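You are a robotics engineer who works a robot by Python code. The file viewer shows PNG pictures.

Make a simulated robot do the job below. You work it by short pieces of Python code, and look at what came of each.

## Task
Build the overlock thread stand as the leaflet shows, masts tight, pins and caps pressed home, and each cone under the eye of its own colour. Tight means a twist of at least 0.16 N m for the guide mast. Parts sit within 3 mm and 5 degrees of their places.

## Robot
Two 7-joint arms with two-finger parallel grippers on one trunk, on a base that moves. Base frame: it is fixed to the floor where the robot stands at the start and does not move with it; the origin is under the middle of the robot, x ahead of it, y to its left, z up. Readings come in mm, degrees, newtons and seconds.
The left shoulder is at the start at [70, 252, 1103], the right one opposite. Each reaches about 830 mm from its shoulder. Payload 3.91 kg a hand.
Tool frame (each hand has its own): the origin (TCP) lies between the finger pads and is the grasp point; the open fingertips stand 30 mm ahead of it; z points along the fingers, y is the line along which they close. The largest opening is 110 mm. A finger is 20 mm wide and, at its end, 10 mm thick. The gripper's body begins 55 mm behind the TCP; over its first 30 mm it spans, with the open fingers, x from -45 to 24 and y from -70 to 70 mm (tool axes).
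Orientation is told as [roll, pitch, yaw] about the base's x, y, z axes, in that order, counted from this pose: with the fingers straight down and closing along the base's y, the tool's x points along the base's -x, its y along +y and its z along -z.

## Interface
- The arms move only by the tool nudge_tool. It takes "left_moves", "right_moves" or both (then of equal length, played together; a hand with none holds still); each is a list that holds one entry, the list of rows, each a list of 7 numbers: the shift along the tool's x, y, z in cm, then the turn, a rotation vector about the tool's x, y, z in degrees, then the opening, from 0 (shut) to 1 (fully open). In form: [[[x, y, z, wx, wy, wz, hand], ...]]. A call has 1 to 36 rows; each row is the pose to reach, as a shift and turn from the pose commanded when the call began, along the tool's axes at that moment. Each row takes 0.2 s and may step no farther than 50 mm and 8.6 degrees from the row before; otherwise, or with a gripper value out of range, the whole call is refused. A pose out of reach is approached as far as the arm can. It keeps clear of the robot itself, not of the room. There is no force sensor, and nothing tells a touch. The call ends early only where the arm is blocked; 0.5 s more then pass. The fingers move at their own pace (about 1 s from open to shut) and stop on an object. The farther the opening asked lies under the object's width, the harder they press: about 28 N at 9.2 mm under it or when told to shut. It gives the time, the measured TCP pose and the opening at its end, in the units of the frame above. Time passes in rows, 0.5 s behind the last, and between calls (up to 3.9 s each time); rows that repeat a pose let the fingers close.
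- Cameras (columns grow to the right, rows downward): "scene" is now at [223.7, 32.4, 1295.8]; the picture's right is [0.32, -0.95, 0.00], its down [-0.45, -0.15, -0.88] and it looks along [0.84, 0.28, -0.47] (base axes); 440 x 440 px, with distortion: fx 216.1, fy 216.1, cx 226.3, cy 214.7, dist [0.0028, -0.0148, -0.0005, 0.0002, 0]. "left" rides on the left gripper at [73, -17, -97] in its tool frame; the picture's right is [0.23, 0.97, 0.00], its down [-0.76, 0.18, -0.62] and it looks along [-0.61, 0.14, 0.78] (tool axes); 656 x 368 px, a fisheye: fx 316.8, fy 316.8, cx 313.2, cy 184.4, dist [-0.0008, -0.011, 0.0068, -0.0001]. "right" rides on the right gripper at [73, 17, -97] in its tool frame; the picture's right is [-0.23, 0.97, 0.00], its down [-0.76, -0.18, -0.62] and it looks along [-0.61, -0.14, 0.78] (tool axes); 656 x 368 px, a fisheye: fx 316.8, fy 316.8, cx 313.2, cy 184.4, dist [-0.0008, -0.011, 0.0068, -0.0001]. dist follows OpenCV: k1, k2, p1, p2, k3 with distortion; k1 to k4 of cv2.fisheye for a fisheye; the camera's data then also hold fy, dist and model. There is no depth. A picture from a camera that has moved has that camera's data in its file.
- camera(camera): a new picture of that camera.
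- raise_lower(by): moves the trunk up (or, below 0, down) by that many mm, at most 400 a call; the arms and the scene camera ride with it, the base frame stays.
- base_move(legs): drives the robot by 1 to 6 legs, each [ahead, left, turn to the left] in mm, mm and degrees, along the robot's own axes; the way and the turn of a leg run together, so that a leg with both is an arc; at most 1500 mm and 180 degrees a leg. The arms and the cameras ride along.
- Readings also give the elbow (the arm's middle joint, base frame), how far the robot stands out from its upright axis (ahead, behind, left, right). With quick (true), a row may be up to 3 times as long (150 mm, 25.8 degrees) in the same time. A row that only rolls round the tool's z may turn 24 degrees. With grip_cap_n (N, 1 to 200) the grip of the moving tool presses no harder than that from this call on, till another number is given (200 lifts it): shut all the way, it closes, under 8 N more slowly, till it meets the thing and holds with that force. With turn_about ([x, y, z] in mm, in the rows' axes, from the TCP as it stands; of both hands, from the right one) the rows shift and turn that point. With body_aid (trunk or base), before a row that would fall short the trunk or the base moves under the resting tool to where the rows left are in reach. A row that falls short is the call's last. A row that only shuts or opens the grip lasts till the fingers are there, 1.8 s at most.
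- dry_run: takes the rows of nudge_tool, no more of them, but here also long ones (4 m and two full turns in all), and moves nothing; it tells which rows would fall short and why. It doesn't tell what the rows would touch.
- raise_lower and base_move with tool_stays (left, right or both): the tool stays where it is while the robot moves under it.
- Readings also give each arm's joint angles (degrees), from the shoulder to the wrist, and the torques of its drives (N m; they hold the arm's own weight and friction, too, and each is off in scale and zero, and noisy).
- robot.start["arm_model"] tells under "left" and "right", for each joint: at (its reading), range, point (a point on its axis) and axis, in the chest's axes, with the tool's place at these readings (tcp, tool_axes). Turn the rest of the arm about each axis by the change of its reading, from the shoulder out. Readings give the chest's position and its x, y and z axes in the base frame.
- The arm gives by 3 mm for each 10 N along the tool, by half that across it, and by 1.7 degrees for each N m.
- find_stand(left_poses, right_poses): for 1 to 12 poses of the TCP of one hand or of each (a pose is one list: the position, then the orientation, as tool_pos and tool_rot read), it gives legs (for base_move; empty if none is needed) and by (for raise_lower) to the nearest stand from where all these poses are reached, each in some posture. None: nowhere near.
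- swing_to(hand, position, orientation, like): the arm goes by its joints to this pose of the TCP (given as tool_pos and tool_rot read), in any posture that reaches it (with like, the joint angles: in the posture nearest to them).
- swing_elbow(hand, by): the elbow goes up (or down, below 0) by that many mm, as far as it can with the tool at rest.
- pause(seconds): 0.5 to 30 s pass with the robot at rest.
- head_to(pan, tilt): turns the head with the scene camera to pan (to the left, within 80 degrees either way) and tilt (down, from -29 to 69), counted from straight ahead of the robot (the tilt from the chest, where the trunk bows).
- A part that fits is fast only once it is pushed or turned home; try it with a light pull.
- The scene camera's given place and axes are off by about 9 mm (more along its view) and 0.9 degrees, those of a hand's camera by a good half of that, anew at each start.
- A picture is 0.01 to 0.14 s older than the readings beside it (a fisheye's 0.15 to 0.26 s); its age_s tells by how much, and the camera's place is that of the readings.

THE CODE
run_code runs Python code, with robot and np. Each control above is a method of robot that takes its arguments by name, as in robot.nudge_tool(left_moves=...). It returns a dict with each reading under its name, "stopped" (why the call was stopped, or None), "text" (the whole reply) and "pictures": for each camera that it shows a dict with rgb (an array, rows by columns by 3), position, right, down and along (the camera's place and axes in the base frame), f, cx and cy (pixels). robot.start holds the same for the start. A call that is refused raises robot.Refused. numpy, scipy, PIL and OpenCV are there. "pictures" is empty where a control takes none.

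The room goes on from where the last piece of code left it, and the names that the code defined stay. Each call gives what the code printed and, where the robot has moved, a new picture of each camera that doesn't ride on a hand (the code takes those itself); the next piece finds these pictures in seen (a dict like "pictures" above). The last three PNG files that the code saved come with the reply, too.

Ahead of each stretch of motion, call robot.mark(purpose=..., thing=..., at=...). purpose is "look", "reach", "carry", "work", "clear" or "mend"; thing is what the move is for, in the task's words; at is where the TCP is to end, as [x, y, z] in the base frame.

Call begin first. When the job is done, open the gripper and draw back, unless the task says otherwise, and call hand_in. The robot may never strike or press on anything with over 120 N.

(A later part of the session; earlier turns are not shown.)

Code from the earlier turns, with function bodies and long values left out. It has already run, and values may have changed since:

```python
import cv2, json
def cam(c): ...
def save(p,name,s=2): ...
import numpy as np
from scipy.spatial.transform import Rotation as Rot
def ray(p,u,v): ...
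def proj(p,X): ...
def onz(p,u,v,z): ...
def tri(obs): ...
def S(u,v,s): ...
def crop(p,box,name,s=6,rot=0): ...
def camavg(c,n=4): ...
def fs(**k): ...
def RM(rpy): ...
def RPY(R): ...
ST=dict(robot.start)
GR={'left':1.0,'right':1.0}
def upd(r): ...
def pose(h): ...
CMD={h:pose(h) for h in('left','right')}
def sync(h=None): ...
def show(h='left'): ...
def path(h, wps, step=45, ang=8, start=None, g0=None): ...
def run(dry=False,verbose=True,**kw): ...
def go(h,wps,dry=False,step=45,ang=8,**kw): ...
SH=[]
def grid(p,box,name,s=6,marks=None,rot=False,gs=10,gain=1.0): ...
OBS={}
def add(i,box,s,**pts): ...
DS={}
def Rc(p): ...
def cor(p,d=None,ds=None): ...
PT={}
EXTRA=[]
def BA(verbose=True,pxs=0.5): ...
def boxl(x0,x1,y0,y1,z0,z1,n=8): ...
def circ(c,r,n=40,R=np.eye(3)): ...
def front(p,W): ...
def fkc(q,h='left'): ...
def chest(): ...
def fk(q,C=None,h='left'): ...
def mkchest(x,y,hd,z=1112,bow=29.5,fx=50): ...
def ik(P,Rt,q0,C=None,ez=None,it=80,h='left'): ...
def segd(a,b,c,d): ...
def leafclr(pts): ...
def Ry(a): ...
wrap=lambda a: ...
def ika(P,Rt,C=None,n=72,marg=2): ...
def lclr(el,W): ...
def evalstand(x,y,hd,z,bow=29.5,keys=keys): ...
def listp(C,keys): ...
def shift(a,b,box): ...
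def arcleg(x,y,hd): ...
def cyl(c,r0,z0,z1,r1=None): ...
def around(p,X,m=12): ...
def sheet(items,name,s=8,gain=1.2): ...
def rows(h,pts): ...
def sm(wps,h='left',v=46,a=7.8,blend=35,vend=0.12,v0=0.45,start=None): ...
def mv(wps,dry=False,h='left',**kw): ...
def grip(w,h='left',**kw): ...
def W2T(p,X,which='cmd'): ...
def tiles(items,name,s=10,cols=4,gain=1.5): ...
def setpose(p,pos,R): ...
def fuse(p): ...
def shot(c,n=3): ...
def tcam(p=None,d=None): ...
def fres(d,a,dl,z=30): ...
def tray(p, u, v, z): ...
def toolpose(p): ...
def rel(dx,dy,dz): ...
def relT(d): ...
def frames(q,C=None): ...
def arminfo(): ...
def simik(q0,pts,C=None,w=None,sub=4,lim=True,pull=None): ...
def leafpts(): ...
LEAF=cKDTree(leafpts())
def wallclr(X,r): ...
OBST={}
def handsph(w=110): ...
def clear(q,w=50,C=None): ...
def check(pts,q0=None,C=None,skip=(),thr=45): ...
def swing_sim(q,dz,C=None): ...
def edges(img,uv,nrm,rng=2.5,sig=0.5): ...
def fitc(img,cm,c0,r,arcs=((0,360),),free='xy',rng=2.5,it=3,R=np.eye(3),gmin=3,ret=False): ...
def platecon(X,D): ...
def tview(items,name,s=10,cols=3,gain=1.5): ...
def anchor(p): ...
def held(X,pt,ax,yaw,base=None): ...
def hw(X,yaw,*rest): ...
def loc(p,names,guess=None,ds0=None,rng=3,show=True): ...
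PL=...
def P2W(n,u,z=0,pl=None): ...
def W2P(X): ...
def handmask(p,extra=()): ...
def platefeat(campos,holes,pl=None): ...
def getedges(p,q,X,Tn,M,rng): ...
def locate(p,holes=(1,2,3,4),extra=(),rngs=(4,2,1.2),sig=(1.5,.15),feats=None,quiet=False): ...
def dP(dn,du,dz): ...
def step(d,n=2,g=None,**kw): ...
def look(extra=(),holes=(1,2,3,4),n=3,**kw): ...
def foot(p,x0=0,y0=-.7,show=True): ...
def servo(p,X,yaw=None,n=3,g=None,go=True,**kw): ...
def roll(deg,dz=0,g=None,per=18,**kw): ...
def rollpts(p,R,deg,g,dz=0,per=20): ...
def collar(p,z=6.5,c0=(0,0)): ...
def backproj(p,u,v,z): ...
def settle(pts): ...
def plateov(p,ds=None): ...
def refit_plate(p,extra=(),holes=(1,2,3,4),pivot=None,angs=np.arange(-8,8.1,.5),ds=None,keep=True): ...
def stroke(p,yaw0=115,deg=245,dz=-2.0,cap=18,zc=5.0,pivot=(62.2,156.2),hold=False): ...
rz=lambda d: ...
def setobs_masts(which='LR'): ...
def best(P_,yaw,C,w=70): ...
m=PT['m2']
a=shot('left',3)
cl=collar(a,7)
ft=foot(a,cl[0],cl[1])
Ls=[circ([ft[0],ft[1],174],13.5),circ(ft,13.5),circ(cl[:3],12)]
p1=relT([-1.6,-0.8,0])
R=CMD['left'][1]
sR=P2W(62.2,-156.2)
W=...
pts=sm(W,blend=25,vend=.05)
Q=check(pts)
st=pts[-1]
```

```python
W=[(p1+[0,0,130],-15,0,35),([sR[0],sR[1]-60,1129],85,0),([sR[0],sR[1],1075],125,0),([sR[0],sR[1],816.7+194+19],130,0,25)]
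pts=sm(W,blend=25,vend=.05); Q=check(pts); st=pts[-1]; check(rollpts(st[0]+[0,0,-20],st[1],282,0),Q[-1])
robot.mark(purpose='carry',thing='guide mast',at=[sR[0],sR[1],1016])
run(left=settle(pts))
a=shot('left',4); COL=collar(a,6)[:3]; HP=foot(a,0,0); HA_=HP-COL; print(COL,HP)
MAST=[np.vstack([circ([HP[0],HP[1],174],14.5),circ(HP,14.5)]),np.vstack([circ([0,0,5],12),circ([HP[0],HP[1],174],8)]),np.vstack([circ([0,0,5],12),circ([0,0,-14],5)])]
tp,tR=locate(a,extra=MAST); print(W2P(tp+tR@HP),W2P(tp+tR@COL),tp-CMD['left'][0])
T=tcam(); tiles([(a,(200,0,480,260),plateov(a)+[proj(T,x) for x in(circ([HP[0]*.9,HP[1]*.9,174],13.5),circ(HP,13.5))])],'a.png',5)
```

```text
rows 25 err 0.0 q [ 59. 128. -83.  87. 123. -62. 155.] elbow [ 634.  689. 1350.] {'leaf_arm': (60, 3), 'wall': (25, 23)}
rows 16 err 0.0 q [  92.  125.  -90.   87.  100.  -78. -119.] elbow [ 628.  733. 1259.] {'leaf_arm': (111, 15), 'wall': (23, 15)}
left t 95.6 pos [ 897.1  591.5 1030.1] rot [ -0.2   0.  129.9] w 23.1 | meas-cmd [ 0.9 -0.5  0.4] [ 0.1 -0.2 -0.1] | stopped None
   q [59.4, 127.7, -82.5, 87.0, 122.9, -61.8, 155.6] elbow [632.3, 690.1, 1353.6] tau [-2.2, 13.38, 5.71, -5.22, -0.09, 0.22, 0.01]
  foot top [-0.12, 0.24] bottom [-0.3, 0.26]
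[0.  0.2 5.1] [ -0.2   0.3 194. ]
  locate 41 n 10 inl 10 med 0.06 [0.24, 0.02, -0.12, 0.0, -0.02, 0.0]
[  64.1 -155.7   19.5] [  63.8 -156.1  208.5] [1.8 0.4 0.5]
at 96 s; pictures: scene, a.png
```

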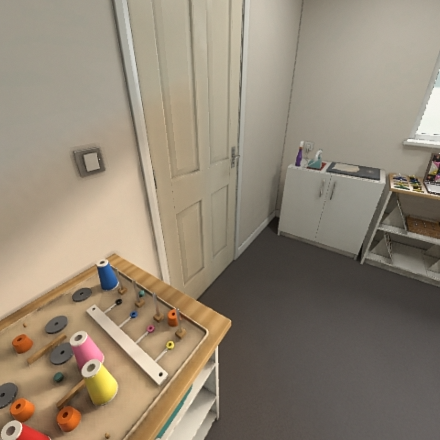

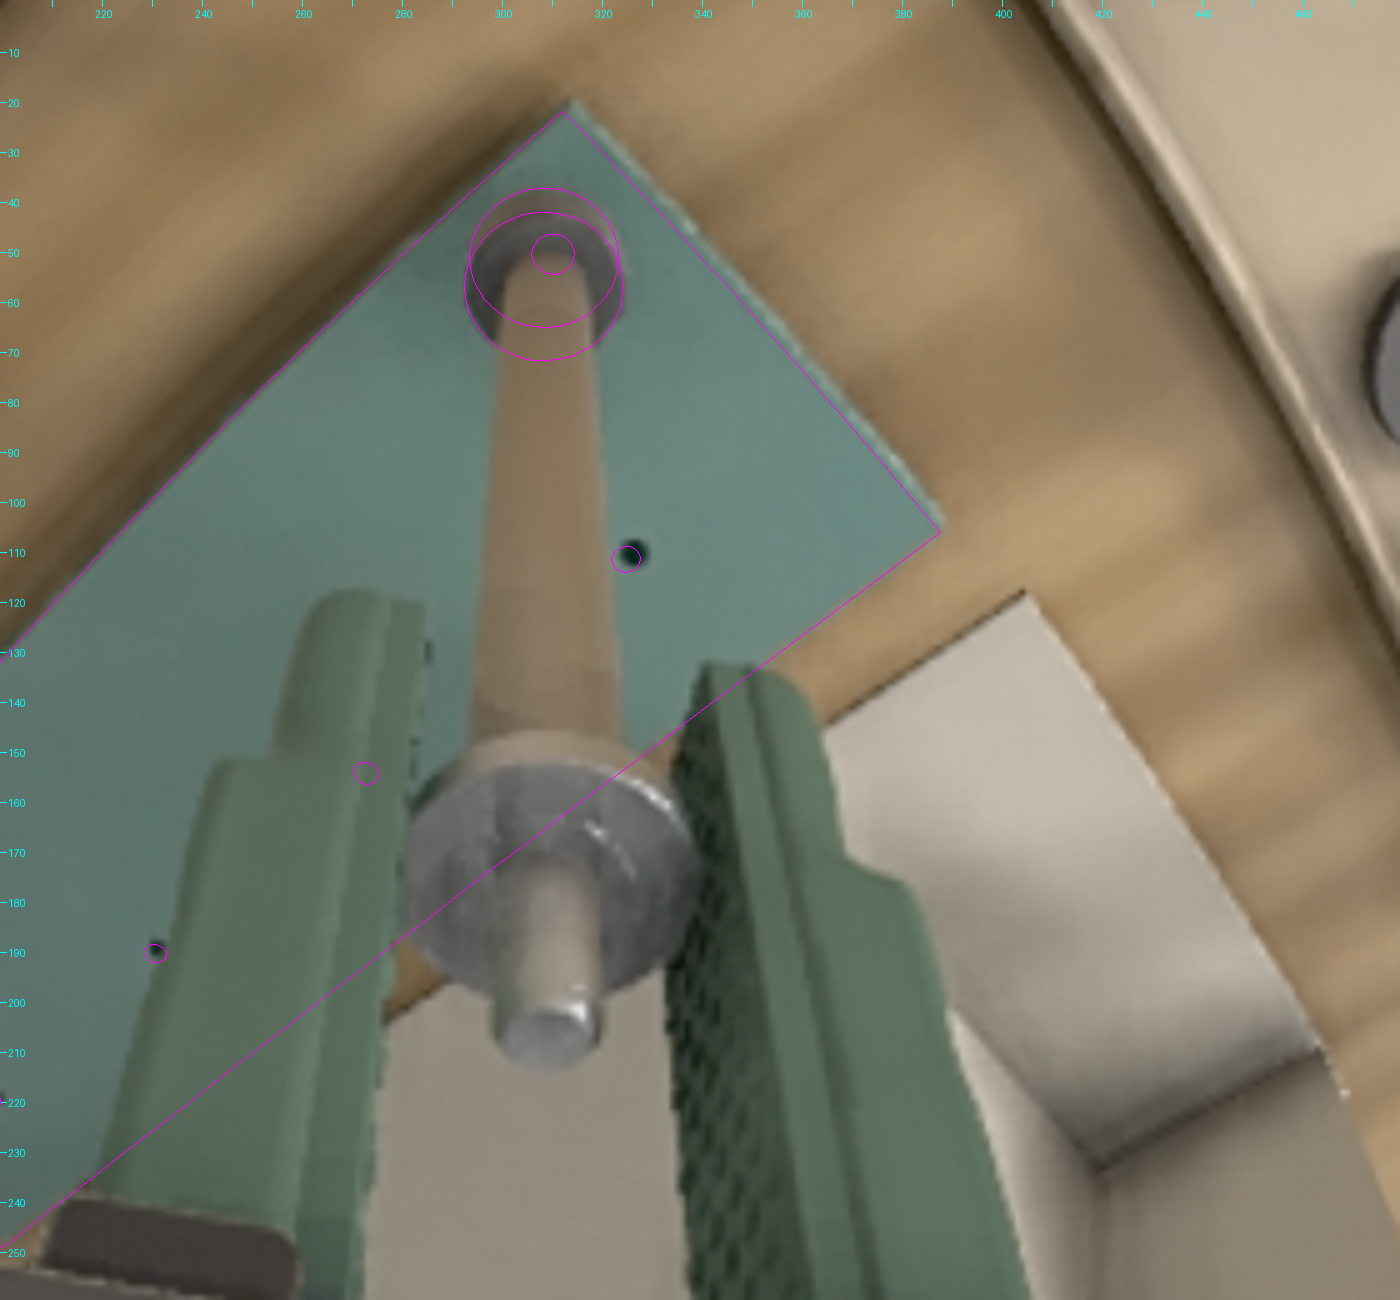

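```python
def platefeat(campos,holes,pl=None):
    pl=pl or PL; c=W2P(campos); F=[]
    def line(a,b,k,top):
        z=0 if top else -16; t=np.linspace(.03,.97,k)[:,None]; A=P2W(*a,z,pl=pl); B=P2W(*b,z,pl=pl); F.append((A+(B-A)*t,np.tile((B-A)/np.linalg.norm(B-A),(k,1))))
    line((pl['nf'],-pl['ue']),(pl['nf'],pl['ue']),90,c[0]>pl['nf'])
    line((pl['nb'],-pl['ue']),(pl['nb'],pl['ue']),90,c[0]<pl['nb'])
    line((pl['nf'],pl['ue']),(pl['nb'],pl['ue']),40,c[1]<pl['ue'])
    line((pl['nf'],-pl['ue']),(pl['nb'],-pl['ue']),40,c[1]>-pl['ue'])
    th=np.linspace(0,2*np.pi,24,endpoint=False)
    for k in holes: F.append((P2W(0,(2.5-k)*pl['hs'],pl=pl)+3.05*np.stack([np.cos(th),np.sin(th),0*th],1),np.stack([-np.sin(th),np.cos(th),0*th],1)))
    return np.vstack([f[0] for f in F]),np.vstack([f[1] for f in F])
def handmask(p,extra=()):
    M=np.zeros(p['rgb'].shape[:2],np.uint8); T=tcam(); w=p['w']/2
    def hull(X,d=2):
        uv=proj(T,X); h=cv2.convexHull(np.round(uv).astype(np.int32)); cv2.fillConvexPoly(M,h,1); cv2.polylines(M,[h],True,1,2*d)
    for s_ in(-1,1):
        hull(np.vstack(boxl(-10,10,s_*w,s_*(w+11),30,-55))); hull(np.vstack(boxl(-11,11,s_*w,s_*(w+15),12,-55)))
    hull(np.vstack(boxl(-24,25,-70,70,-52,-90)))
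    for X in extra: hull(X,1)
    yy,xx=np.mgrid[:M.shape[0],:M.shape[1]]; M[np.hypot(xx-313,yy-184)>325]=1; M[:3]=1; M[:,:3]=1; M[:,-3:]=1; M[275:]=1
    return M
MAST[1]=np.vstack([circ([0,0,9],7.5),circ([HP[0],HP[1],174],7.5)]); MAST[2]=np.vstack([circ([0,0,9],12.5),circ([0,0,4],12.5),circ([0,0,-14],5)])
DS.pop(41); a=SH[41]; tp,tR=locate(a,extra=MAST); print(W2P(tp+tR@HP),W2P(tp+tR@COL),tp-CMD['left'][0],RPY(tR))
tiles([(a,(130,0,420,270),list(a['E'][::2])+plateov(a)[4:])],'a.png',5)
```

```text
locate 41 n 160 inl 146 med 0.13 [3.09, 0.48, 5.94, 0.22, -0.06, 0.13]
[  67.2 -154.6   25.7] [  66.7 -155.7  214.6] [4.6 1.1 6.7] [ -0.3  -0.1 130. ]
at 96 s; pictures: a.png
```

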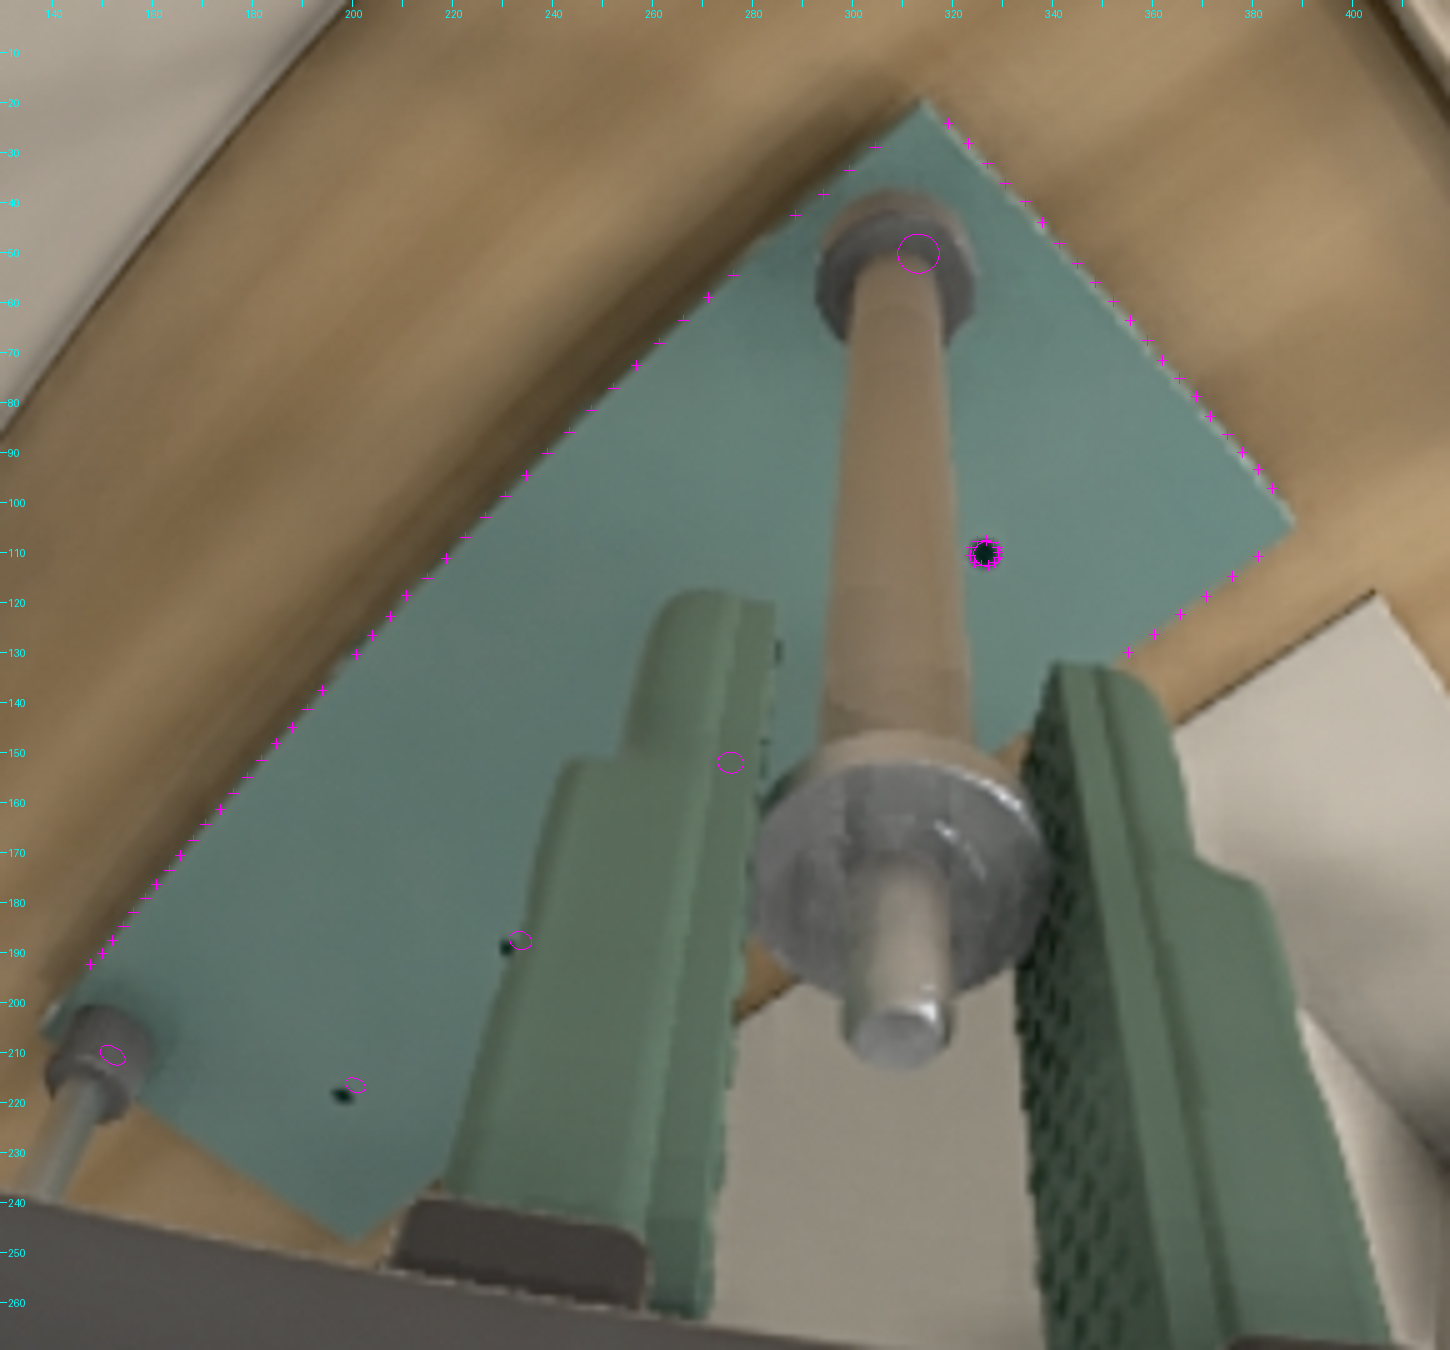

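```python
def platefeat(campos,holes,pl=None):
    pl=pl or PL; c=W2P(campos); F=[]
    def line(a,b,k,top):
        if not top: return
        t=np.linspace(.03,.97,k)[:,None]; A=P2W(*a,0,pl=pl); B=P2W(*b,0,pl=pl); F.append((A+(B-A)*t,np.tile((B-A)/np.linalg.norm(B-A),(k,1))))
    line((pl['nf'],-pl['ue']),(pl['nf'],pl['ue']),90,c[0]>pl['nf'])
    line((pl['nb'],-pl['ue']),(pl['nb'],pl['ue']),90,c[0]<pl['nb'])
    line((pl['nf'],pl['ue']),(pl['nb'],pl['ue']),30,c[1]<pl['ue'])
    line((pl['nf'],-pl['ue']),(pl['nb'],-pl['ue']),30,c[1]>-pl['ue'])
    th=np.linspace(0,2*np.pi,24,endpoint=False)
    for k in holes: F.append((P2W(0,(2.5-k)*pl['hs'],pl=pl)+3.05*np.stack([np.cos(th),np.sin(th),0*th],1),np.stack([-np.sin(th),np.cos(th),0*th],1)))
    return np.vstack([f[0] for f in F]),np.vstack([f[1] for f in F])
DS.pop(41); a=SH[41]; tp,tR=locate(a,extra=MAST,rngs=(2.5,2,1.2)); print(W2P(tp+tR@HP),W2P(tp+tR@COL),tp-CMD['left'][0],RPY(tR))
tiles([(a,(130,0,420,270),plateov(a))],'a.png',5)
```

```text
locate 41 n 33 inl 33 med 0.08 [0.18, 1.96, 0.02, 0.05, -0.01, -0.01]
[  64.2 -153.5   19.7] [  64.  -154.1  208.6] [1.7 2.4 0.7] [ -0.2  -0.  129.9]
at 96 s; pictures: a.png
```

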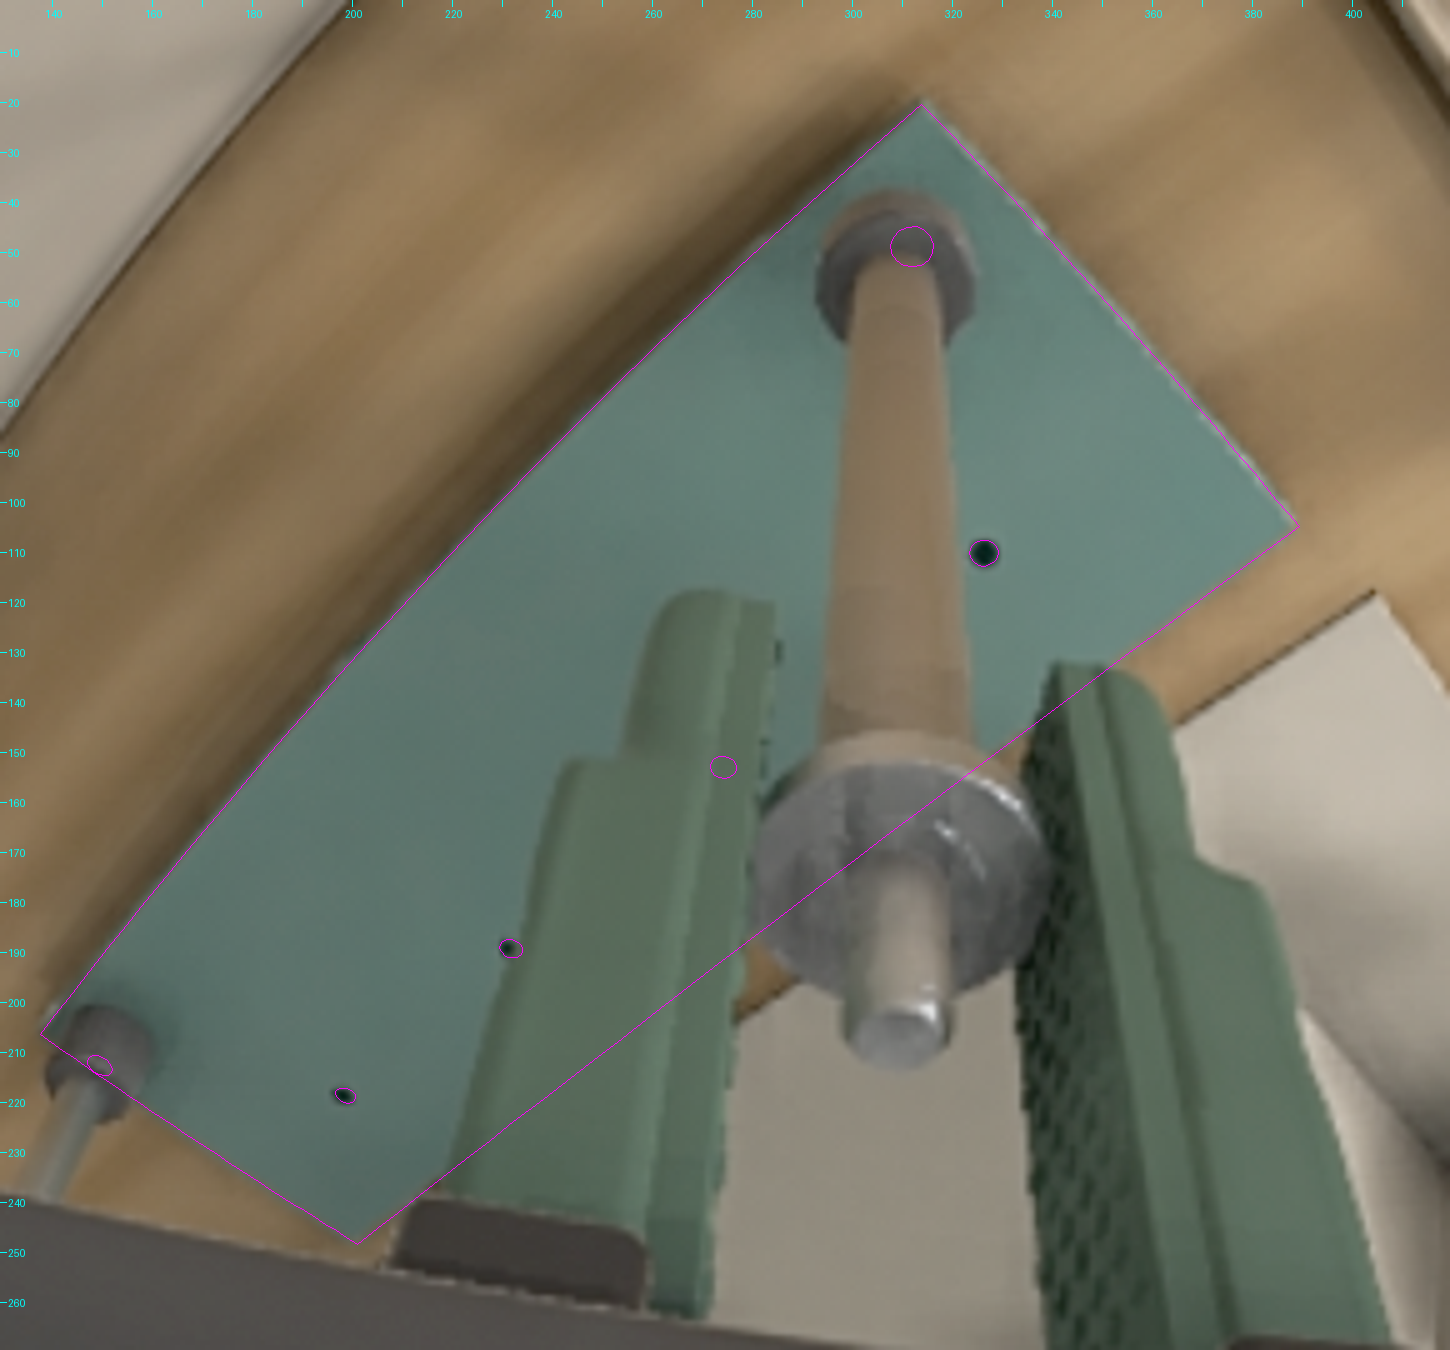

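```python
def servo(p,X,yaw=None,n=3,g=None,go=True,tilt=True,hold=1,**kw):
    tp,tR=toolpose(p); yaw=RPY(tR)[2] if yaw is None else yaw
    P_,R_=held(X,HP,HA_,yaw); c,cR=CMD['left']
    if not tilt: R_=tR; P_=np.array(X)-tR@HP
    dR=R_@tR.T; rv=Rot.from_matrix(dR).as_rotvec(); g=GR['left'] if g is None else g/110
    print('  servo dp',P_-tp,'dR',np.round(np.degrees(rv),2).tolist())
    if go: return run(left=[(c+(P_-tp)*t,Rot.from_rotvec(rv*t).as_matrix()@cR,g) for t in list(np.arange(1,n+1)/n)+[1]*hold],**kw)
servo(a,P2W(62.2,-156.2,15),n=2,tilt=False)
a,tp,tR=look(MAST,rngs=(2.5,2,1.2)); print(foot(a,0,0.2),W2P(tp+tR@COL))
```

```text
servo dp [-1.8 -2.9 -4.7] dR [0.0, 0.0, 0.0]
left t 96.3 pos [ 895.   589.5 1025.4] rot [ -0.2   0.  129.8] w 23.1 | meas-cmd [0.6 0.4 0.4] [ 0.1 -0.2 -0.2] | stopped None
   q [59.3, 127.4, -82.9, 87.6, 122.6, -61.0, 156.1] elbow [634.9, 688.1, 1347.3] tau [-2.01, 13.85, 5.8, -4.77, -0.14, 0.23, 0.03]
  locate 42 n 21 inl 21 med 0.08 [0.44, 1.1, 0.62, 0.03, 0.0, -0.04]
  held pt (plate) [  62.6 -156.2   14.9] tcp-cmd [1.9 2.6 0.5] rpy [-0.18, 0.03, 129.74]
  foot top [-0.14, 0.26] bottom [-0.25, 0.28]
[ -0.2   0.3 194. ] [  62.2 -156.6  203.8]
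at 96 s; pictures: scene
```

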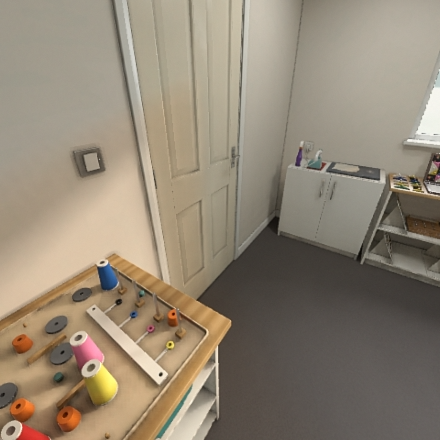

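```python
p,R=CMD['left']; d=dP(-0.3,0,0)
run(left=[(p+d+[0,0,-z],R,0) for z in(2,4.5,7.5,10.5,11.5)])
a,tp,tR=look(MAST,rngs=(2.5,2,1.2)); print(foot(a,0,0.2),W2P(tp+tR@COL))
```

```text
left t 97.5 pos [ 893.7  588.9 1016.9] rot [ -0.2   0.  129.9] w 23.1 | meas-cmd [-0.4 -0.2  3.4] [ 0.1 -0.2 -0.1] | stopped None
   q [59.4, 126.7, -83.8, 87.6, 122.4, -59.9, 156.3] elbow [638.6, 688.2, 1346.9] tau [-2.3, 10.32, 4.58, -4.17, 0.02, 0.47, 0.03]
  locate 43 n 19 inl 19 med 0.12 [0.52, 2.04, 0.04, 0.04, -0.02, -0.02]
  held pt (plate) [  61.6 -155.6    6.1] tcp-cmd [1.3 3.  3.3] rpy [-0.17, -0.0, 129.85]
  foot top [-0.2, 0.18] bottom [0.36, 0.2]
[  0.1   0.2 194. ] [  61.3 -156.1  195. ]
at 98 s; pictures: scene
```

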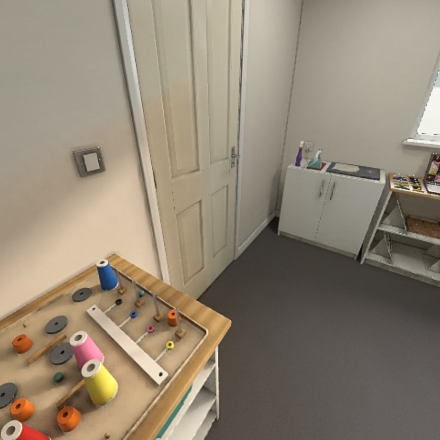

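```python
p,R=CMD['left']; p=p+dP(0.5,0,0.5)
robot.mark(purpose='work',thing='guide mast',at=list(map(float,p)))
run(left=rollpts(p,R,282,0,dz=-0.5,per=20),grip_cap_n=18)
R130=R.copy(); PS=p+[0,0,2.0]
def stroke2(p,R,deg=282,dz=-1.9,cap=18,zc=5.0):
    c,cR=CMD['left']
    run(left=[(p,cR,40/110)]+rollpts(p,cR,-deg,40,per=22)+[(p,R,32/110)],verbose=False)
    a=shot('left',3); tp,tR=locate(a,extra=MAST,rngs=(3,2,1.2),sig=(1.5,.3)); cl=collar(a); print('  open: collar',cl,'plate',W2P(tp+tR@cl[:3]))
    p=p+R@np.array([np.clip(cl[0],-2,2),np.clip(cl[1]-0.2,-2,2),np.clip(cl[2]-zc,-1.5,1.5)])
    run(left=[(p,R,0)],verbose=False,grip_cap_n=cap); run(left=[(p,R,0)]+rollpts(p,R,deg,0,dz=dz,per=20))
    return p
PS=stroke2(PS,R130); print(PS)
```

```text
left t 101.1 pos [ 895.5  588.7 1015.1] rot [   0.1    0.  -151.9] w 23.3 | meas-cmd [ 0.9 -0.4  1.6] [-0.1 -0.   0.1] | stopped None
   q [90.6, 125.7, -88.2, 87.6, 100.7, -78.2, -118.2] elbow [628.6, 732.9, 1263.6] tau [-3.46, 5.76, 6.92, -3.35, -0.43, 0.38, -0.04]
  locate 44 n 16 inl 16 med 0.07 [0.1, 0.01, -0.05, 0.03, -0.02, 0.06]
  open: collar [ 1.2  0.2  4.5 12. ] plate [  62.2 -160.6  195.2]
left t 109.3 pos [ 897.   588.3 1014.8] rot [   0.1    0.2 -151.9] w 23.3 | meas-cmd [1.6 0.1 0.2] [ 0.  -0.2  0.1] | stopped None
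   q [91.5, 125.5, -88.3, 87.5, 99.9, -78.9, -117.9] elbow [628.1, 733.2, 1258.3] tau [-2.89, 4.11, 7.4, -0.93, 0.21, 0.51, -0.03]
[ 895.4  588.2 1016.5]
at 109 s; pictures: scene
```

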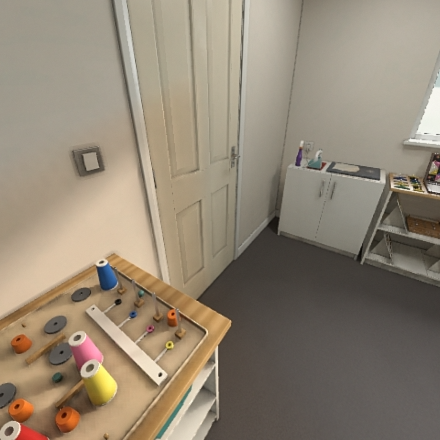

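```python
for k in range(3):
    PS=stroke2(PS+[0,0,-0.9],R130); print(PS)
    if ST['left_joint torques'][6]<-0.12: break
tiles([(SH[i],(130,0,420,270),plateov(SH[i],np.array([.3,1.7,.2,.04,0,0]))) for i in(44,len(SH)-1)],'a.png',3)
```

```text
locate 45 n 34 inl 34 med 0.11 [0.09, 1.3, -0.53, 0.16, -0.06, 0.11]
  open: collar [-2.4 -0.   6.6 12. ] plate [  60.8 -156.2  192.8]
left t 118.2 pos [ 894.5  589.6 1013.5] rot [   0.    0. -152.] w 23.6 | meas-cmd [ 0.2 -0.3  1.3] [0. 0. 0.] | stopped None
   q [92.0, 125.7, -88.6, 87.6, 100.0, -78.9, -118.0] elbow [626.2, 733.1, 1256.0] tau [-3.95, 4.85, 6.64, -3.19, -0.51, 0.31, -0.04]
[ 894.3  589.9 1014.1]
  locate 46 n 41 inl 41 med 0.08 [-0.19, 0.86, -0.38, 0.09, 0.0, 0.08]
  open: collar [-0.8  0.6  4.5 12. ] plate [  60.9 -156.2  191.7]
left t 126.9 pos [ 893.6  588.2 1012.2] rot [   0.2    0.  -152.1] w 23.6 | meas-cmd [ 0.1 -2.   0.5] [-0.2 -0.1 -0.1] | stopped None
   q [91.7, 125.8, -89.0, 87.9, 100.0, -78.2, -117.9] elbow [626.4, 734.6, 1260.6] tau [-3.96, 5.71, 6.14, -2.23, -0.32, -0.24, -0.06]
[ 893.5  590.2 1013.6]
  locate 47 n 27 inl 27 med 0.15 [0.23, 0.42, -0.02, 0.19, -0.04, 0.08]
  open: collar [ 0.8  0.1  5.4 12. ] plate [  60.9 -156.9  190.8]
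left t 135.8 pos [ 894.6  587.8 1012.1] rot [   0.2   -0.1 -152. ] w 23.4 | meas-cmd [ 0.5 -1.9  1.7] [-0.2 -0.   0. ] | stopped None
   q [91.8, 125.7, -88.8, 87.8, 100.2, -78.3, -118.2] elbow [627.6, 735.1, 1258.4] tau [-3.74, 4.44, 6.03, -2.12, 0.05, -0.01, -0.03]
[ 894.1  589.7 1012.3]
at 136 s; pictures: scene, a.png
```

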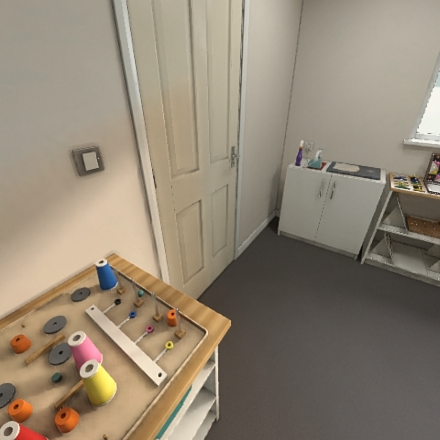

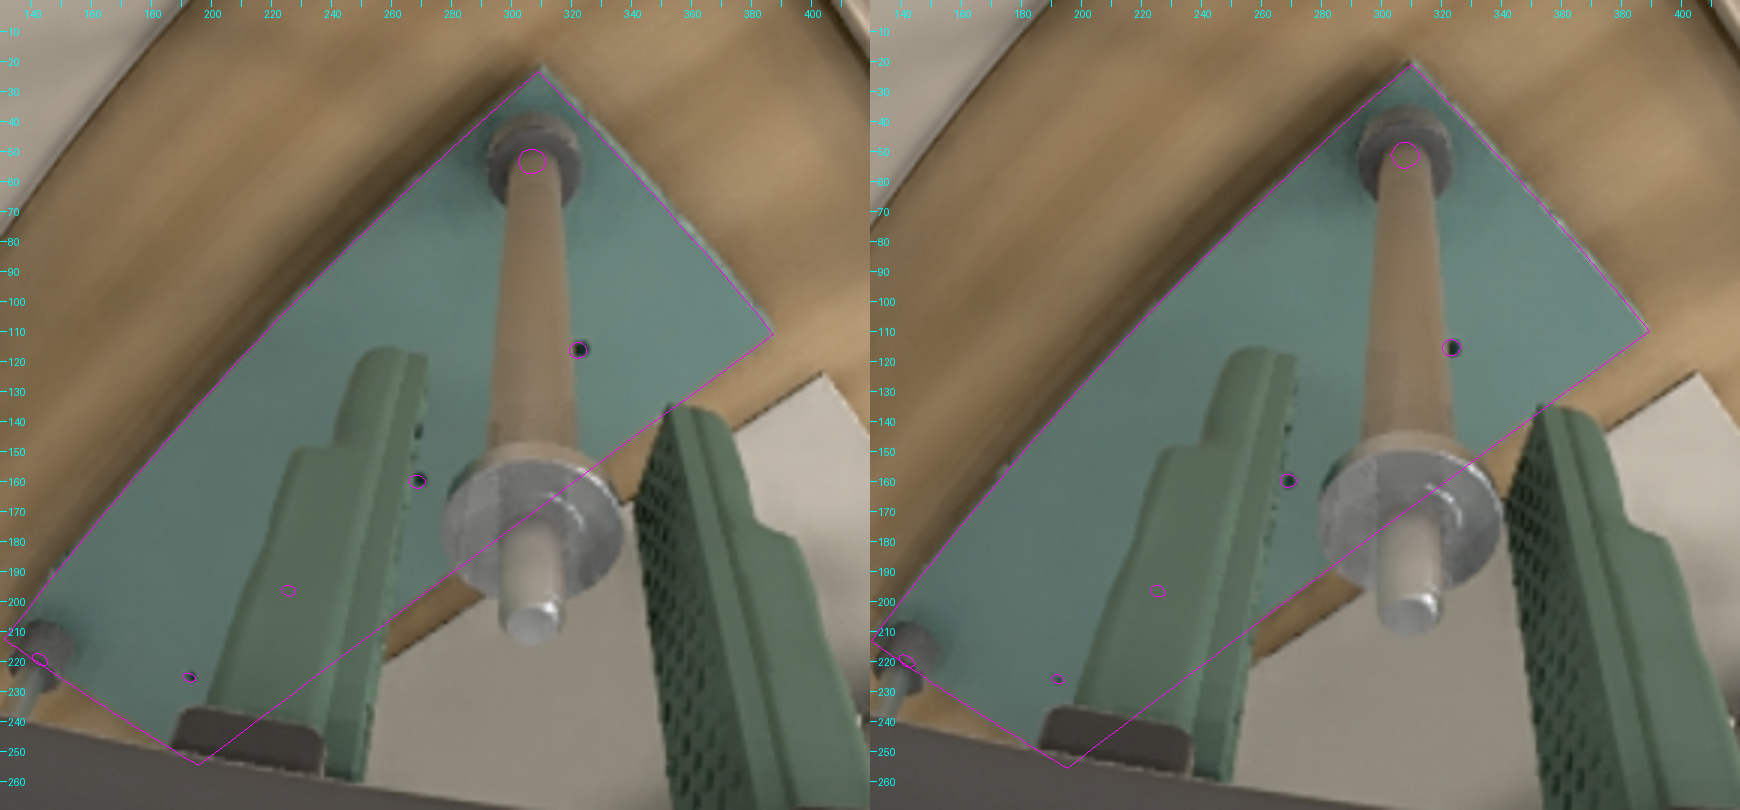

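```python
p=PS+[0,0,-0.7]; R=R130; c,cR=CMD['left']
run(left=[(p,cR,40/110)]+rollpts(p,cR,-282,40,per=22)+[(p,R,32/110)],verbose=False)
a=shot('left',3); tp,tR=locate(a,extra=MAST,rngs=(3,2,1.2),sig=(1.5,.3)); cl=collar(a); print('  open: collar',cl,'plate',W2P(tp+tR@cl[:3]))
p=p+R@np.array([np.clip(cl[0],-2,2)*.7,np.clip(cl[1]-0.2,-2,2),0])
run(left=[(p,R,0)],verbose=False,grip_cap_n=18); run(left=[(p+[0,0,-1.5],R,0)],verbose=False)
tot=0
while tot<230:
    roll(60,per=20,verbose=False); tot+=60; t7=ST['left_joint torques'][6]; print(tot,t7,ST['left_tool_rot'],RPY(CMD['left'][1]))
    if t7<-0.12: break
```

```text
locate 48 n 27 inl 27 med 0.08 [0.37, 0.55, 0.71, 0.26, 0.05, -0.02]
  open: collar [-1.  -0.5  5.5 12. ] plate [  61.5 -156.4  190.8]
60 -0.1 [0.0, -0.3, 70.0] [ 0.  0. 70.]
120 -0.08 [0.0, -0.1, 10.1] [ 0.  0. 10.]
180 -0.06 [0.0, 0.0, -49.9] [  0.   0. -50.]
240 -0.17 [0.2, 0.1, -110.1] [   0.    0. -110.]
at 145 s; pictures: scene
```

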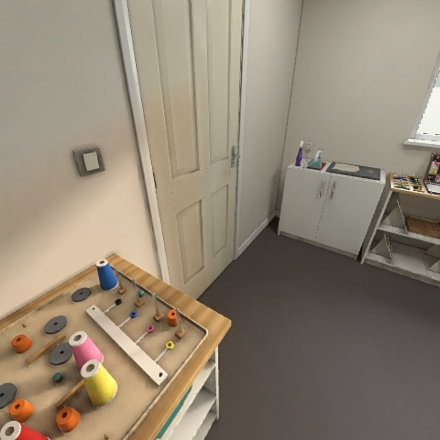

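```python
p,R=CMD['left']; rz=lambda d:R@Rot.from_euler('z',d,degrees=True).as_matrix()
run(left=[(p+[0,0,-1],R,0)],grip_cap_n=200,verbose=False)
run(left=[(p+[0,0,-1.5],rz(5),0),(p+[0,0,-1.5],rz(10),0),(p+[0,0,-1.5],rz(15),0)])
```

```text
left t 146.8 pos [ 894.6  589.7 1009.9] rot [   0.3    0.1 -124.8] w 23.1 | meas-cmd [ 0.4 -0.9  1.3] [-0.1 -0.3  0.2] | stopped None
   q [91.1, 125.6, -89.4, 87.8, 100.2, -77.3, -90.9] elbow [626.9, 731.7, 1259.5] tau [-4.01, 4.44, 5.33, -1.44, 0.0, -0.47, -0.34]
at 147 s; pictures: scene
```

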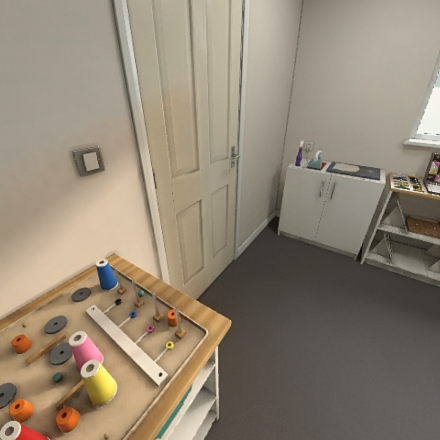

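```python
setobs_masts('LR')
def handsph(w=110):
    S_=[]
    for y in np.linspace(-42,42,7): S_+= [(x,y,z,15) for x in(-30,-10,9) for z in(-70,)]+[(-8,y,-85,16),(8,y,-85,16)]
    for s_ in(-1,1):
        S_+=[(x,s_*(w/2+8),z,8) for z in(-50,-35,-20,-5,8) for x in(-3,3)]+[(x,s_*(w/2+5),24,6) for x in(-5,5)]
    S_+=[(0,0,-115,38),(0,0,-145,40),(82,-19,-108,26),(55,-12,-115,12),(88,-20,-135,10)]
    return np.array(S_,float)
def clear(q,w=50,C=None):
    p,R,pts,ax=fk(q,C); H=handsph(w); X=p+H[:,:3]@R.T; r=H[:,3]
    u=(pts[4]-pts[5])/209
    F=np.array([pts[5],pts[5]+u*45]+[pts[5]+u*d for d in(125,150,180,210,250,290)]+[pts[3]]+[pts[3]+(pts[1]-pts[3])*t for t in(.2,.4,.6)]); rf=np.array([50,45]+[66]*6+[70]*4)
    o={'leaf_hand':(LEAF.query(X)[0]-r).min(),'leaf_arm':(LEAF.query(F)[0]-rf).min(),'wall':min(wallclr(X,r).min(),wallclr(F,rf).min())}
    XA=np.vstack([X,F]); rA=np.concatenate([r,rf])
    for n,(x,y,zt,rr) in OBST.items():
        if n.startswith('mast'):
            dh=np.hypot(XA[:,0]-x,XA[:,1]-y)
            o[n]=min((np.hypot(np.maximum(dh-7,0),np.maximum(XA[:,2]-1007,0))-rA).min(),(np.hypot(np.maximum(dh-12,0),np.maximum(np.abs(XA[:,2]-1005)-2,0))-rA).min(),(np.hypot(np.maximum(dh-4,0),np.maximum(XA[:,2]-1026,0))-rA).min(),(np.hypot(np.maximum(dh-14,0),np.maximum(XA[:,2]-838,0))-rA).min()); continue
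        dh=np.maximum(np.hypot(XA[:,0]-x,XA[:,1]-y)-rr,0); dz=np.maximum(XA[:,2]-zt,0); o[n]=(np.hypot(dh,dz)-rA).min()
    return o
HU={1:120,2:40,3:-40,4:-120}; HY={1:50,2:55,3:55,4:-48}
def H(k,z=0): return P2W(0,HU[k],z)
def xy(X,z): return [X[0],X[1],z]
GATE=[812,540]
def to_plate(k,src,zlift,zend,yaw0,g,zc=1035):
    X=H(k); Y=HY[k]
    return [(xy(src,zlift),yaw0,g,40),(xy(GATE,zc),yaw0+(Y-yaw0)*.8,g),(xy(X,zc-5),Y,g),(xy(X,zend),Y,g,35)] if k<4 else [(xy(src,zlift),yaw0,g,40),(xy(X,zc),Y,g),(xy(X,zend),Y,g,35)]
def to_tray(k,dst,zend,yaw1,g,zc=1035,zh=975):
    X=CMD['left'][0] if k is None else H(k); Y=RPY(CMD['left'][1])[2] if k is None else HY[k]
    return [(xy(X,zc),Y,g,42)]+([(xy(GATE,zc+5),Y+(yaw1-Y)*.25,g)] if X[1]>660 else [])+[(xy(dst,zh),yaw1,g),(xy(dst,zend),yaw1,g,30)]
p,R=CMD['left']; GR['left']=42/110; st=(p+[0,0,1.5],R)
W0=[(p+[0,0,75],-120,42),([850,400,1075],-70,36),(xy(PT['p4'],975),-50,30),(xy(PT['p4'],895),-50,30,30)]
pts=sm(W0,start=st,blend=20,vend=.05); q=check(pts,thr=30)[-1]; st=pts[-1][:2]
for pn,k,nx in[('p4',1,'p3'),('p3',2,'p2'),('p2',3,'p1'),('p1',4,'d1')]:
    GR['left']=6/110; pts=sm(to_plate(k,PT[pn],1030,893,-50,6),start=st); q=check(pts,q,thr=30,skip=(pn,))[-1]; st=pts[-1][:2]
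    GR['left']=20/110; pts=sm(to_tray(k,PT[nx],895,-50,30),start=st); q=check(pts,q,thr=30,skip=(nx,))[-1]; st=pts[-1][:2]
GR['left']=0
```

```text
rows 20 err 0.0 q [ 79.  53. -61.  57.  73. -85.  23.] elbow [ 699.  375. 1119.] {'leaf_arm': (58, 12), 'cB': (12, 19), 'p4': (12, 19), 'mastR': (7, 0)}
rows 26 err 0.0 q [  94.  139. -127.   68.  122.  -54.   38.] elbow [ 560.  784. 1251.] {'leaf_arm': (26, 25), 'mastL': (16, 22), 'cB': (21, 0)}
rows 25 err 0.0 q [ 61.  48. -34.  78.  57. -98.  35.] elbow [ 678.  391. 1056.] {'leaf_arm': (3, 17), 'mastL': (17, 1)}
rows 25 err 0.0 q [-40.  28.  85.  82.  61. -97.  58.] elbow [ 508.  772. 1062.] {'leaf_arm': (-51, 24)}
rows 24 err 0.0 q [-63. 129.  54.  92.  96. -61.  60.] elbow [ 702.  348. 1232.] {'leaf_arm': (-43, 0), 'HD': (28, 23)}
rows 23 err 0.0 q [-38.  31.  79.  92.  61. -98.  71.] elbow [ 522.  762. 1055.] {'leaf_arm': (-62, 22)}
rows 23 err 0.0 q [-63. 136.  54. 101.  92. -60.  77.] elbow [ 682.  314. 1237.] {'leaf_arm': (-51, 0)}
rows 22 err 0.0 q [-39.  37.  71.  98.  64. -96. -18.] elbow [ 552.  753. 1066.] {'leaf_hand': (24, 18), 'leaf_arm': (-57, 21), 'mastR': (13, 18)}
rows 12 err 0.0 q [-35.  51.  51. 118.  66. -93.  19.] elbow [ 619.  709. 1080.] {'leaf_hand': (13, 6), 'leaf_arm': (-52, 11), 'mastR': (14, 1)}
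at 147 s; pictures: none, as the robot has not moved
```

```python
def simcycle(q,st,items,zp=895,zl=1030,ze=893,ytray=-50,g=6,swings={}):
    for n,(pn,k) in enumerate(items):
        GR['left']=30/110
        if n>0:
            pts=sm(to_tray(items[n-1][1],PT[pn],zp,ytray,30),start=st); print('->',pn,end=' '); q=check(pts,q,thr=20,skip=(pn,))[-1]; st=pts[-1][:2]
        if n in swings: q=swing_sim(q,swings[n]); print('   swing',q.round(),fk(q)[2][3])
        GR['left']=g/110; pts=sm(to_plate(k,PT[pn],zl,ze,ytray,g),start=st); print('-> h',k,end=' '); q=check(pts,q,thr=20,skip=(pn,))[-1]; st=pts[-1][:2]
    return q,st
g0=GR['left']; p,R=CMD['left']
for dz in(60,120):
    GR['left']=42/110; st=(p+[0,0,1.5],R)
    pts=sm([(p+[0,0,75],-120,42)],start=st); q=simik(ST['left_joint angles'],pts)[-1]; st=pts[-1][:2]
    q=swing_sim(q,dz); print('swing',dz,q.round(),fk(q)[2][3])
    pts=sm(W0[1:],start=st); q=check(pts,q,thr=20,skip=('p4',))[-1]; st=pts[-1][:2]
    simcycle(q,st,[('p4',1),('p3',2),('p2',3),('p1',4)])
GR['left']=g0
```

```text
swing 60 [ 68. 130. -76.  87. 116. -75. -91.] [ 618.5  712.1 1340.2]
rows 18 err 0.0 q [-60. 134.  32.  57. 129. -57.  17.] elbow [ 691.  329. 1237.] {'leaf_arm': (119, 9), 'cB': (12, 17)}
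-> h 1 rows 26 err 0.0 q [  91.  137. -128.   68.  126.  -52.   37.] elbow [ 567.  779. 1258.] {'leaf_arm': (30, 25), 'mastL': (16, 22)}
-> p3 rows 25 err 0.0 q [-54. 133.  33.  78. 116. -52.  38.] elbow [ 693.  338. 1263.] {'leaf_arm': (46, 0), 'mastL': (17, 1)}
-> h 2 rows 25 err 0.0 q [-40.  28.  85.  82.  61. -97.  58.] elbow [ 508.  772. 1062.] {'leaf_arm': (-51, 24)}
-> p2 rows 24 err 0.0 q [-63. 129.  54.  92.  96. -61.  60.] elbow [ 702.  348. 1232.] {'leaf_arm': (-44, 0)}
-> h 3 rows 23 err 0.0 q [-38.  31.  79.  92.  61. -98.  71.] elbow [ 522.  762. 1055.] {'leaf_arm': (-62, 22)}
-> p1 rows 23 err 0.0 q [-63. 136.  54. 101.  92. -60.  77.] elbow [ 682.  314. 1237.] {'leaf_arm': (-51, 0)}
-> h 4 rows 22 err 0.0 q [-39.  36.  71.  98.  64. -96. -18.] elbow [ 552.  753. 1066.] {'leaf_arm': (-57, 21), 'mastR': (13, 18)}
swing 120 [  46.  134.  -77.   87.  136.  -62. -102.] [ 621.4  659.7 1400.2]
rows 18 err 0.0 q [-55. 147.   3.  57. 164. -49.   2.] elbow [ 656.  284. 1266.] {'leaf_arm': (212, 2), 'cB': (12, 17)}
-> h 1 rows 26 err 0.0 q [  74.  126. -141.   68.  164.  -42.   17.] elbow [ 621.  732. 1292.] {'leaf_arm': (50, 25), 'mastL': (16, 22)}
-> p3 rows 25 err 0.0 q [-47. 147.   8.  78. 146. -40.  23.] elbow [ 650.  290. 1305.] {'leaf_arm': (60, 0), 'mastL': (17, 1)}
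-> h 2 rows 25 err 0.0 q [  61.  124. -127.   82.  161.  -34.   33.] elbow [ 638.  701. 1323.] {'leaf_arm': (57, 24)}
-> p2 rows 24 err 0.0 q [-45. 147.  18.  92. 125. -38.  49.] elbow [ 645.  290. 1316.] {'leaf_arm': (65, 0)}
-> h 3 rows 23 err 0.0 q [  58.  125. -115.   92.  141.  -32.   58.] elbow [ 641.  692. 1332.] {'leaf_arm': (61, 22)}
-> p1 rows 23 err 0.0 q [-49. 147.  32. 101. 106. -44.  73.] elbow [ 643.  280. 1301.] {'leaf_arm': (69, 0)}
-> h 4 rows 22 err 0.0 q [  73.  125. -108.   98.  110.  -43.  -15.] elbow [ 634.  715. 1302.] {'leaf_arm': (54, 21), 'mastR': (13, 18)}
at 147 s; pictures: none, as the robot has not moved
```

```python
p,R=CMD['left']
robot.mark(purpose='clear',thing='guide mast',at=list(map(float,p+[0,0,75])))
pts=[(p+[0,0,1.5],R,42/110)]; GR['left']=42/110
run(left=pts,verbose=False)
mv([(p+[0,0,78],-120,42)],vend=.4,verbose=False)
r=upd(robot.swing_elbow(hand='left',by=120)); show()
W=W0[1:]; pts=sm(W,blend=30,vend=.05); check(pts,thr=25,skip=('p4',)); run(dry=True,left=pts)
a=shot('left',3); grid(a,(0,0,656,300),'a.png',2,plateov(a),gs=20,gain=1.3)
```

```text
left t 150.4 pos [ 895.9  589.9 1085.8] rot [   0.     0.1 -120. ] w 42.3 | meas-cmd [ 1.7 -0.7 -0.8] [ 0.1 -0.  -0. ] | stopped None
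   q [46.5, 133.9, -76.5, 86.4, 136.1, -62.4, -101.3] elbow [620.5, 660.9, 1401.4] tau [-1.76, 15.42, 4.68, -5.83, -0.19, 0.05, 0.04]
rows 18 err 0.0 q [-55. 147.   3.  57. 164. -49.   2.] elbow [ 656.  283. 1266.] {'leaf_arm': (213, 3), 'cB': (12, 17)}
every row is in reach
at 150 s; pictures: scene, a.png
```

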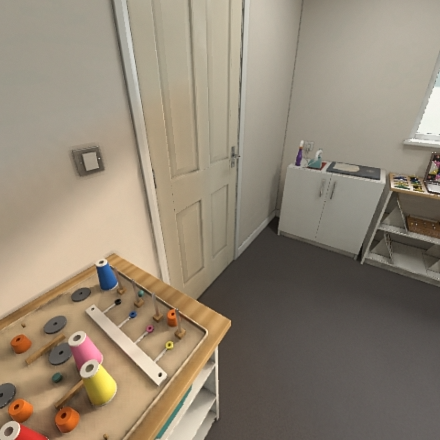

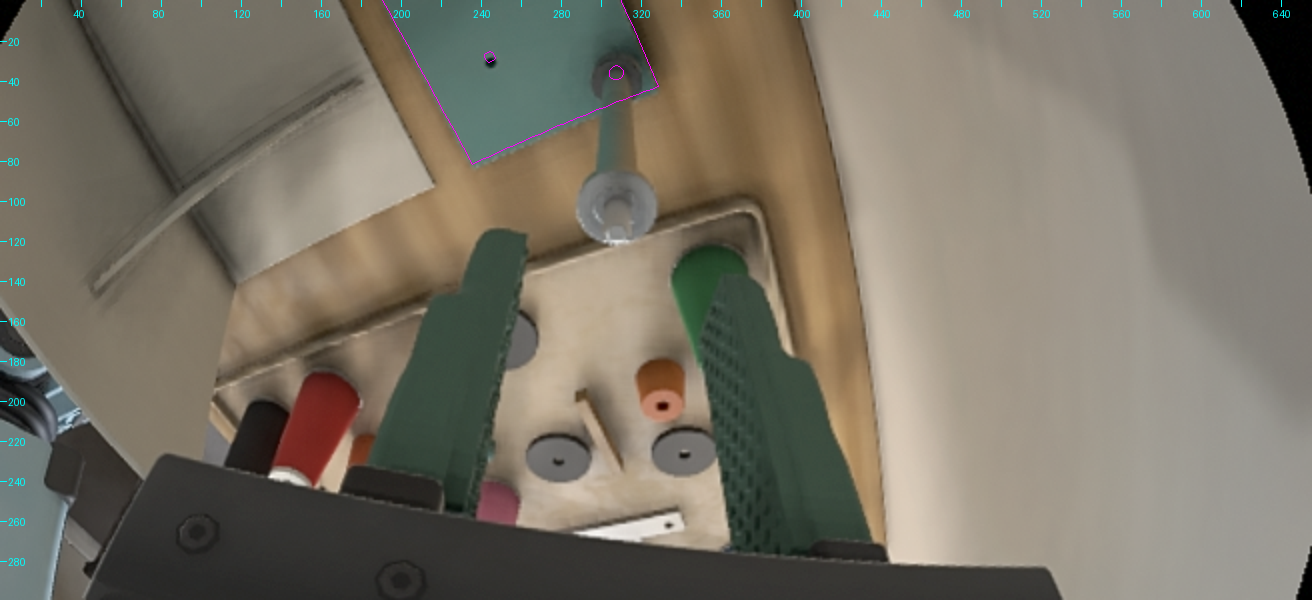

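```python
W=[([850,400,1075],-70,34),(xy(PT['p4'],975),-50,26),(xy(PT['p4'],895),-50,26,30)]
robot.mark(purpose='reach',thing='pin',at=xy(PT['p4'],895))
mv(W,blend=30,vend=.04)
a=shot('left',4); print(a['id']); tp,tR=toolpose(a); print(tp,(PT['p4']-tp)@tR)
Ls=[circ([0,0,-17],3),circ([0,0,75],3),np.linspace([0,3,-17],[0,3,90],20),np.linspace([0,-3,-17],[0,-3,90],20)]
tview([(a,(255,50,365,240),[]),(a,(255,50,365,240),Ls)],'a.png',7)
```

```text
left t 154.2 pos [819.8  91.4 895.1] rot [ -0.1   0.2 -49.8] w 26.1 | meas-cmd [ 3.4 -0.3  0.1] [0.1 0.2 0.2] | stopped None
   q [-58.1, 136.2, 25.9, 56.3, 135.8, -55.4, 14.4] elbow [684.6, 321.7, 1240.4] tau [17.55, 2.99, 3.18, -5.58, -0.18, 0.24, 0.07]
50
[819.6  91.9 895.5] [  2.   -2.5 -16.4]
at 154 s; pictures: scene, a.png
```

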